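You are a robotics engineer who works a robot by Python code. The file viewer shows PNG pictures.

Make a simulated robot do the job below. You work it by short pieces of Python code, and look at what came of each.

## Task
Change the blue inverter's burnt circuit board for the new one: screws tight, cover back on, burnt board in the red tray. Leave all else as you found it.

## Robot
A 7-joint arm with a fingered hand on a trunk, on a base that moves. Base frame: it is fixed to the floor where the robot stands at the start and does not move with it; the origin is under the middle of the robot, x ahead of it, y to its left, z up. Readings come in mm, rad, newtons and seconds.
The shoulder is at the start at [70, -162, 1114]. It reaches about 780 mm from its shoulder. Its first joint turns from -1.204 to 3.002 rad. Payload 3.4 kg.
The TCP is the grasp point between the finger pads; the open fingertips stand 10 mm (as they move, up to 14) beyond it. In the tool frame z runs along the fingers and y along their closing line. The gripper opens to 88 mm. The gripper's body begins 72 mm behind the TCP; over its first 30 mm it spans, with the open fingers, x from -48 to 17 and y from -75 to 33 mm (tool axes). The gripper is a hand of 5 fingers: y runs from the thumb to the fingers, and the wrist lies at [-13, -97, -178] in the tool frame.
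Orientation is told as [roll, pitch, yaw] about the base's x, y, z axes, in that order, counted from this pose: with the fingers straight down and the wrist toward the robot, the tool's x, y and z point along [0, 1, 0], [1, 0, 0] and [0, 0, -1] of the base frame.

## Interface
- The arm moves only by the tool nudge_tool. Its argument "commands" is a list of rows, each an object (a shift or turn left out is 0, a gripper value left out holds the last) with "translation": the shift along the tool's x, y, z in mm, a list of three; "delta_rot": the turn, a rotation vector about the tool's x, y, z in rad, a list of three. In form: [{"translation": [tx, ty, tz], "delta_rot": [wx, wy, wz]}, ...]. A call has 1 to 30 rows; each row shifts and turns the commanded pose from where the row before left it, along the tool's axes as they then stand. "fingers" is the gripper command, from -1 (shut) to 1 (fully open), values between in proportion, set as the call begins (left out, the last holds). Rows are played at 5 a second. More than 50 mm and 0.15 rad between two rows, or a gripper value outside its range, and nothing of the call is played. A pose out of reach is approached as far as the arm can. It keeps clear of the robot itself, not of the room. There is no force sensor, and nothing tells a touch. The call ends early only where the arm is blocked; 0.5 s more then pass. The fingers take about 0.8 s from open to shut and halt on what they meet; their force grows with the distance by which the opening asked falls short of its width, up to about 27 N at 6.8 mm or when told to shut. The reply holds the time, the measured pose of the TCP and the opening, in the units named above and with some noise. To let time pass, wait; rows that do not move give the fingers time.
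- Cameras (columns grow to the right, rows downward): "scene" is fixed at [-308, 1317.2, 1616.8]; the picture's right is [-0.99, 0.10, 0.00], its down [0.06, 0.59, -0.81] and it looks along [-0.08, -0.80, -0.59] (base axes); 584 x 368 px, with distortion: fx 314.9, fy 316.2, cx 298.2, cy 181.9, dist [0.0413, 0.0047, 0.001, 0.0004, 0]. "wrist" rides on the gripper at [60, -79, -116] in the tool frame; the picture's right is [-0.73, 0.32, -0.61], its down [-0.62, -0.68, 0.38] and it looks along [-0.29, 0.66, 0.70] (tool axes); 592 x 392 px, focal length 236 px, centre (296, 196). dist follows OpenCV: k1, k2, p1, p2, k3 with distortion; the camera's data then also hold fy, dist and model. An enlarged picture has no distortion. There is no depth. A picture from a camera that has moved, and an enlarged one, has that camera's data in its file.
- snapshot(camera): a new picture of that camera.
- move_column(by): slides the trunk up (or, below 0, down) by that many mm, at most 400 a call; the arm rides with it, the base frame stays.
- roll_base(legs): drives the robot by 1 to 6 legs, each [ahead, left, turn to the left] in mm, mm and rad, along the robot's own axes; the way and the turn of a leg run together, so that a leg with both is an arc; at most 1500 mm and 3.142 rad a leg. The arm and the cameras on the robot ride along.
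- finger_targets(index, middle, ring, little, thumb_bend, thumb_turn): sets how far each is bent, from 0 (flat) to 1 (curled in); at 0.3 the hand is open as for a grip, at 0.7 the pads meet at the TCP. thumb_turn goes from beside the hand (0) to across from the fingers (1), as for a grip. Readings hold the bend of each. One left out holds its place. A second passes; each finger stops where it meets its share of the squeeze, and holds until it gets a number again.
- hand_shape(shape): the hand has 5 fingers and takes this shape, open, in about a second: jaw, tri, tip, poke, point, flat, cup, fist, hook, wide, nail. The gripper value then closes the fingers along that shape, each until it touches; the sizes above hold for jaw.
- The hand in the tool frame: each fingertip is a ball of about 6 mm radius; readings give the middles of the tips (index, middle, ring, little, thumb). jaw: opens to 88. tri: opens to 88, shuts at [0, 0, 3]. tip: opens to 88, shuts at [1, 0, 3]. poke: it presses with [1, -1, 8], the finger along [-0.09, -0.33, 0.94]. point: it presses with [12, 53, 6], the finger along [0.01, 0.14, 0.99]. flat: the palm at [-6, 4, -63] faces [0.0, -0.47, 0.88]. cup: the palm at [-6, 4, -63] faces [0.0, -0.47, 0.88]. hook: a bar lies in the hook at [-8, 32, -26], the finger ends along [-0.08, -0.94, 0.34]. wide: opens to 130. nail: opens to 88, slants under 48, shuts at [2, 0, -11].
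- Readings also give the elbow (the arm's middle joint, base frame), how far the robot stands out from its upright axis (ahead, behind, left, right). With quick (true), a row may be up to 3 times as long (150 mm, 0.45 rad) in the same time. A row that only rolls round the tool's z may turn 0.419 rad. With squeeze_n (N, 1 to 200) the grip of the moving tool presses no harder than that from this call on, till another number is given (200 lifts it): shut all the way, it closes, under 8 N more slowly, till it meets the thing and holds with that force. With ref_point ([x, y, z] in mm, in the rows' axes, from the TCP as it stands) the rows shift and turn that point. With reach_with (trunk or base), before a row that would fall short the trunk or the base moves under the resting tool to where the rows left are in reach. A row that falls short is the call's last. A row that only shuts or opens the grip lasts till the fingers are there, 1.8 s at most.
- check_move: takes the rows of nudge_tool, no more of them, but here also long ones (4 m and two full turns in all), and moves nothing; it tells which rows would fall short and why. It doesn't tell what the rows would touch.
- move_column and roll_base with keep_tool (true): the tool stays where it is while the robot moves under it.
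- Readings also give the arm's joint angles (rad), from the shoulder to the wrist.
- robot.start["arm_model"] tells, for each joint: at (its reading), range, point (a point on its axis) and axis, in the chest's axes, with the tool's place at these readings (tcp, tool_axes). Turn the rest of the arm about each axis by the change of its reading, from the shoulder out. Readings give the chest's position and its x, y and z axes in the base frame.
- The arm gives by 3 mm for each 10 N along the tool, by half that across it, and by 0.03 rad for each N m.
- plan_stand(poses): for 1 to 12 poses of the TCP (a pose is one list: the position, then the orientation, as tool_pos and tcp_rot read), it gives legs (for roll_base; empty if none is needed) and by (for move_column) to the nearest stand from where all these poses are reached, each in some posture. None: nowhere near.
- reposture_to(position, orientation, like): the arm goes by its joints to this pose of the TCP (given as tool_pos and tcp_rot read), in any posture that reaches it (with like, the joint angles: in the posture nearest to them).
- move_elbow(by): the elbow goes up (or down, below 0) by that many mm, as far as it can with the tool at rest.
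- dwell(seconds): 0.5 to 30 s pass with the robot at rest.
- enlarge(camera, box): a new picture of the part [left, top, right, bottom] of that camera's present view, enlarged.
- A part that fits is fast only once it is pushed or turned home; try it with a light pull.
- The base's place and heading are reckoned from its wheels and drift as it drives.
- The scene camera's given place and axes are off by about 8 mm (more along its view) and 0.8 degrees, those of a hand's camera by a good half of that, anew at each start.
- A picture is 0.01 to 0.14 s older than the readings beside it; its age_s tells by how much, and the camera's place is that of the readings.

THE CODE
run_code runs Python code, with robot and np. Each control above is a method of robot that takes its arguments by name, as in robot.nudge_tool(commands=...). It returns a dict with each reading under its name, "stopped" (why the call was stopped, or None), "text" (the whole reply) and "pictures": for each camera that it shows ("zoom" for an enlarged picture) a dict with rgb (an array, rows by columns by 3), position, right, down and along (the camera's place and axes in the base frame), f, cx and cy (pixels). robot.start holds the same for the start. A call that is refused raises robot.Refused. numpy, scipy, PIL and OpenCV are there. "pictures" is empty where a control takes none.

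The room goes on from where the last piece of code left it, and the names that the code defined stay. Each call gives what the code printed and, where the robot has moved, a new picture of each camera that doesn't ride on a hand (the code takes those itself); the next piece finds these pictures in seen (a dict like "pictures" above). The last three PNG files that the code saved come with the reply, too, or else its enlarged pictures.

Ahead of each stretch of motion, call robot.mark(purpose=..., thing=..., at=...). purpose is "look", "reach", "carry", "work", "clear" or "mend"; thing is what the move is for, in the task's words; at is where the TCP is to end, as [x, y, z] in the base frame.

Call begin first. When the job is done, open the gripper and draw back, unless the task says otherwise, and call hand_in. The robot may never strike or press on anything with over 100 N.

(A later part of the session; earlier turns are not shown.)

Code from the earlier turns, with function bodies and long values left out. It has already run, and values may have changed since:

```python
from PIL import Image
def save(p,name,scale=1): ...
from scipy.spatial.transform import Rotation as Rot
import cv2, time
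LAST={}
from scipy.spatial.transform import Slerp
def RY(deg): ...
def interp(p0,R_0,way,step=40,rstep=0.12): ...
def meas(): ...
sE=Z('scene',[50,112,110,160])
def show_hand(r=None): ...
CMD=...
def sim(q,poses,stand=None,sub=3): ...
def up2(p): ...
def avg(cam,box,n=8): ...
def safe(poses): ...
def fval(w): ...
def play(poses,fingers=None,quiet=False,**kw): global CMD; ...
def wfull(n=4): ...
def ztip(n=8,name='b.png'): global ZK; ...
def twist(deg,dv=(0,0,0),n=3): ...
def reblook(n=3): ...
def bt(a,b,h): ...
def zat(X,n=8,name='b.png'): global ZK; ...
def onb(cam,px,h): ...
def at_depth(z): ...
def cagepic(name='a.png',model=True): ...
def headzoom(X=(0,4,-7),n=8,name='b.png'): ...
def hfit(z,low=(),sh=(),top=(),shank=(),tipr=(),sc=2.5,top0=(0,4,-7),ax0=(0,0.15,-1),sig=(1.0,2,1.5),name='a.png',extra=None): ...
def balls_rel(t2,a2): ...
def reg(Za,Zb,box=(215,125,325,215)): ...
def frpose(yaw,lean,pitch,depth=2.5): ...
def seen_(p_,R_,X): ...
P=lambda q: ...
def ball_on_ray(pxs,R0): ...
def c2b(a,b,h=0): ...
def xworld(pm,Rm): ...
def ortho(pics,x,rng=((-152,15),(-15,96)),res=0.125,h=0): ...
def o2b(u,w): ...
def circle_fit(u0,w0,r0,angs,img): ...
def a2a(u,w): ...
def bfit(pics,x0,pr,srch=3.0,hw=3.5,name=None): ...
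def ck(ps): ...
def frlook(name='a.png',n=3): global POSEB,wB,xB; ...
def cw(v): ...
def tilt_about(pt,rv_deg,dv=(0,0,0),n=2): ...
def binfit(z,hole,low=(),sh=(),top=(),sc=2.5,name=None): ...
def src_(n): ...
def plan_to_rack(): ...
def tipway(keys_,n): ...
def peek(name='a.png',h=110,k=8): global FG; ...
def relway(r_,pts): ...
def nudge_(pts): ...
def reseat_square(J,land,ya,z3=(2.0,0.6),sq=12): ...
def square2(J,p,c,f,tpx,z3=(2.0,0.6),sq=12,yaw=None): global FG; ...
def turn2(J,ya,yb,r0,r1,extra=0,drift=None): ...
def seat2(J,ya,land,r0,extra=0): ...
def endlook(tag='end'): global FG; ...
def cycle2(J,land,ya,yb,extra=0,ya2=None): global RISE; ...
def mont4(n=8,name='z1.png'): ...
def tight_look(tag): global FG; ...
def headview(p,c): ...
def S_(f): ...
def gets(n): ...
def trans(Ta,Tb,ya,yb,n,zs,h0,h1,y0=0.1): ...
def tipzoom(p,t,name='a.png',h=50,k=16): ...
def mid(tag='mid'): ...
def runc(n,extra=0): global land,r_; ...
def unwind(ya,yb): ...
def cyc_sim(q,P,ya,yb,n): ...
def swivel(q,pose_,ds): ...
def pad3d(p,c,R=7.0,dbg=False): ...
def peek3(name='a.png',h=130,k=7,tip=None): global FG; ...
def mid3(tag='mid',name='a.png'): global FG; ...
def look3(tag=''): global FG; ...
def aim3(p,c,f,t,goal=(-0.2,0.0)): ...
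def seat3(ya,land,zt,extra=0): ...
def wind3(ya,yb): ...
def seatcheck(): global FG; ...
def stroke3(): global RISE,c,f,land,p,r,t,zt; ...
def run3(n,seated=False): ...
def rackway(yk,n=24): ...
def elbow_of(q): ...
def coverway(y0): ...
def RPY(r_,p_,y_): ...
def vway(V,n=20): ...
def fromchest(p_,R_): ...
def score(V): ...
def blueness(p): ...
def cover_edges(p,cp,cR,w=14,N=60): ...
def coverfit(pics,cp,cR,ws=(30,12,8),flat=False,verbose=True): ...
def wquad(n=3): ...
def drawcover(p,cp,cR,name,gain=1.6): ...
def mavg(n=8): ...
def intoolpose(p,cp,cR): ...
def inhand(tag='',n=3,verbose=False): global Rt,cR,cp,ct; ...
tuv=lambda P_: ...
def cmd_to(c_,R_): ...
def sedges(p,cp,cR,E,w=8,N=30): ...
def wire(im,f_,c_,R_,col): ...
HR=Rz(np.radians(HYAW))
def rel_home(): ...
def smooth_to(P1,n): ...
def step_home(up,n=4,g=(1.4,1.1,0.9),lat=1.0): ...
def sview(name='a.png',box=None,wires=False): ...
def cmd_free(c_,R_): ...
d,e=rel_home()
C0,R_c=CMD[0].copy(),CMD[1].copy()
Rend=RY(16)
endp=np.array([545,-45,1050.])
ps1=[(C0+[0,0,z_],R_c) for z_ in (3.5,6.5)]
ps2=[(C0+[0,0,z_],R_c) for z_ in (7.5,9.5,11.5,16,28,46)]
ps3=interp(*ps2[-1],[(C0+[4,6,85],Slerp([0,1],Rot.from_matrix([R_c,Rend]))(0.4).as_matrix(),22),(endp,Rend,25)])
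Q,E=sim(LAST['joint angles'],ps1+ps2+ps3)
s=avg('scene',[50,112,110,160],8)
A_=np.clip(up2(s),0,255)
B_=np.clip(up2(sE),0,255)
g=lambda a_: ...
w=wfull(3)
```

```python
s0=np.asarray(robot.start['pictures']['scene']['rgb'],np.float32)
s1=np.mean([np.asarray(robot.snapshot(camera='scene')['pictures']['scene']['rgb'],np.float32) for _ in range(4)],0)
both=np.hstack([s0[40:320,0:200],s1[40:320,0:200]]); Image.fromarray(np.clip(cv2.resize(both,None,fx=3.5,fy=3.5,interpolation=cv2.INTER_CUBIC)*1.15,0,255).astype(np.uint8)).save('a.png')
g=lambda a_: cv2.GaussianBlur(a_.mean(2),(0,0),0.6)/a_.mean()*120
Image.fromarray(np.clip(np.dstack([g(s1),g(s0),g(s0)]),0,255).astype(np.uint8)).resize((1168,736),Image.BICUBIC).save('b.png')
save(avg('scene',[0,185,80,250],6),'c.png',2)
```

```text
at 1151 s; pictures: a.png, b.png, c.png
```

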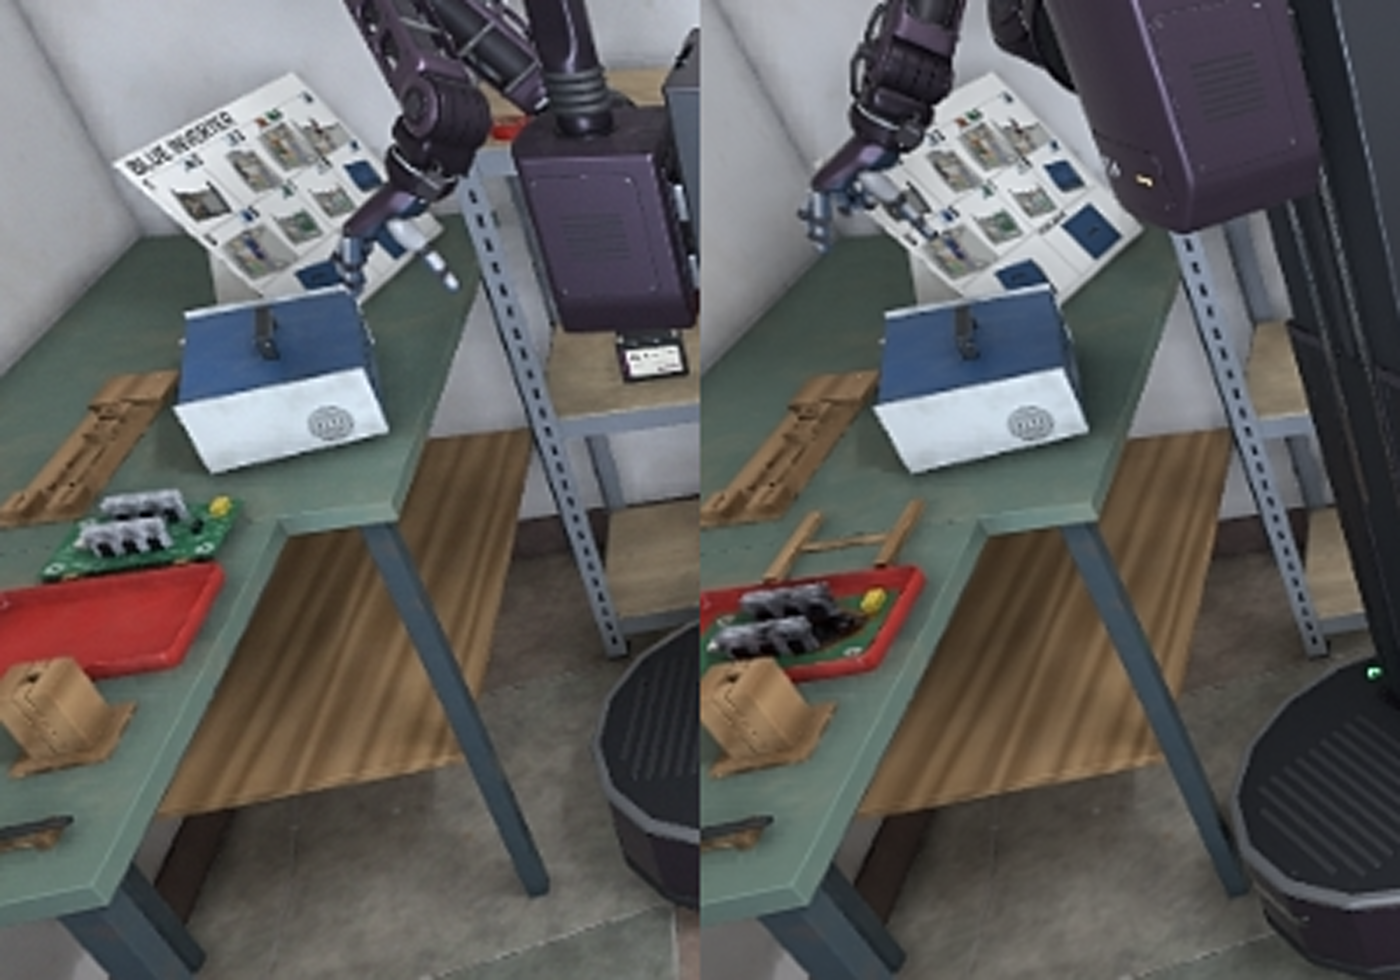

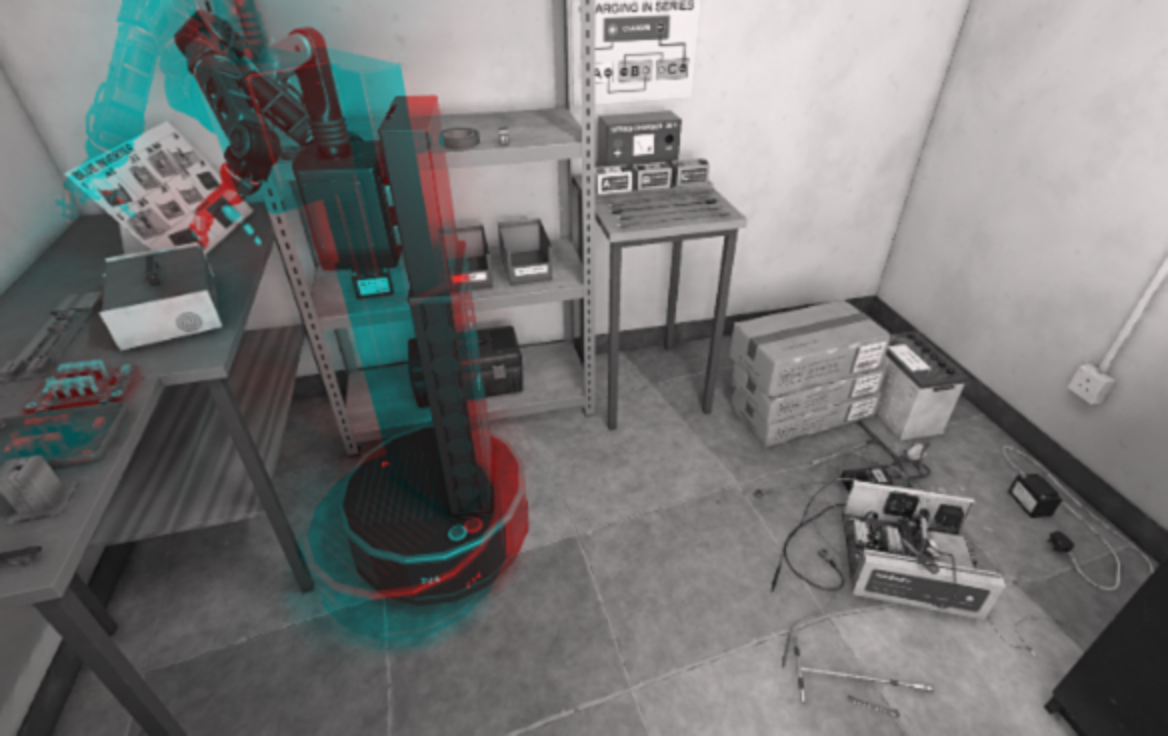

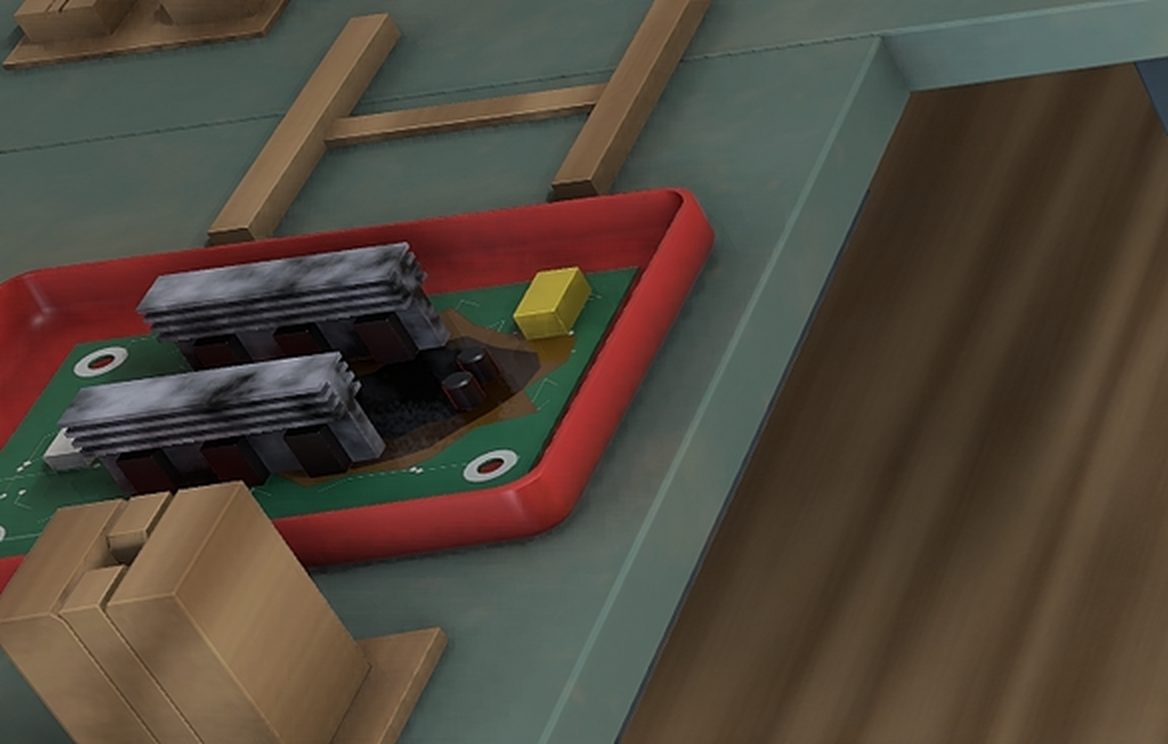

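Request:
hand_in()

```text
Handed in.
```

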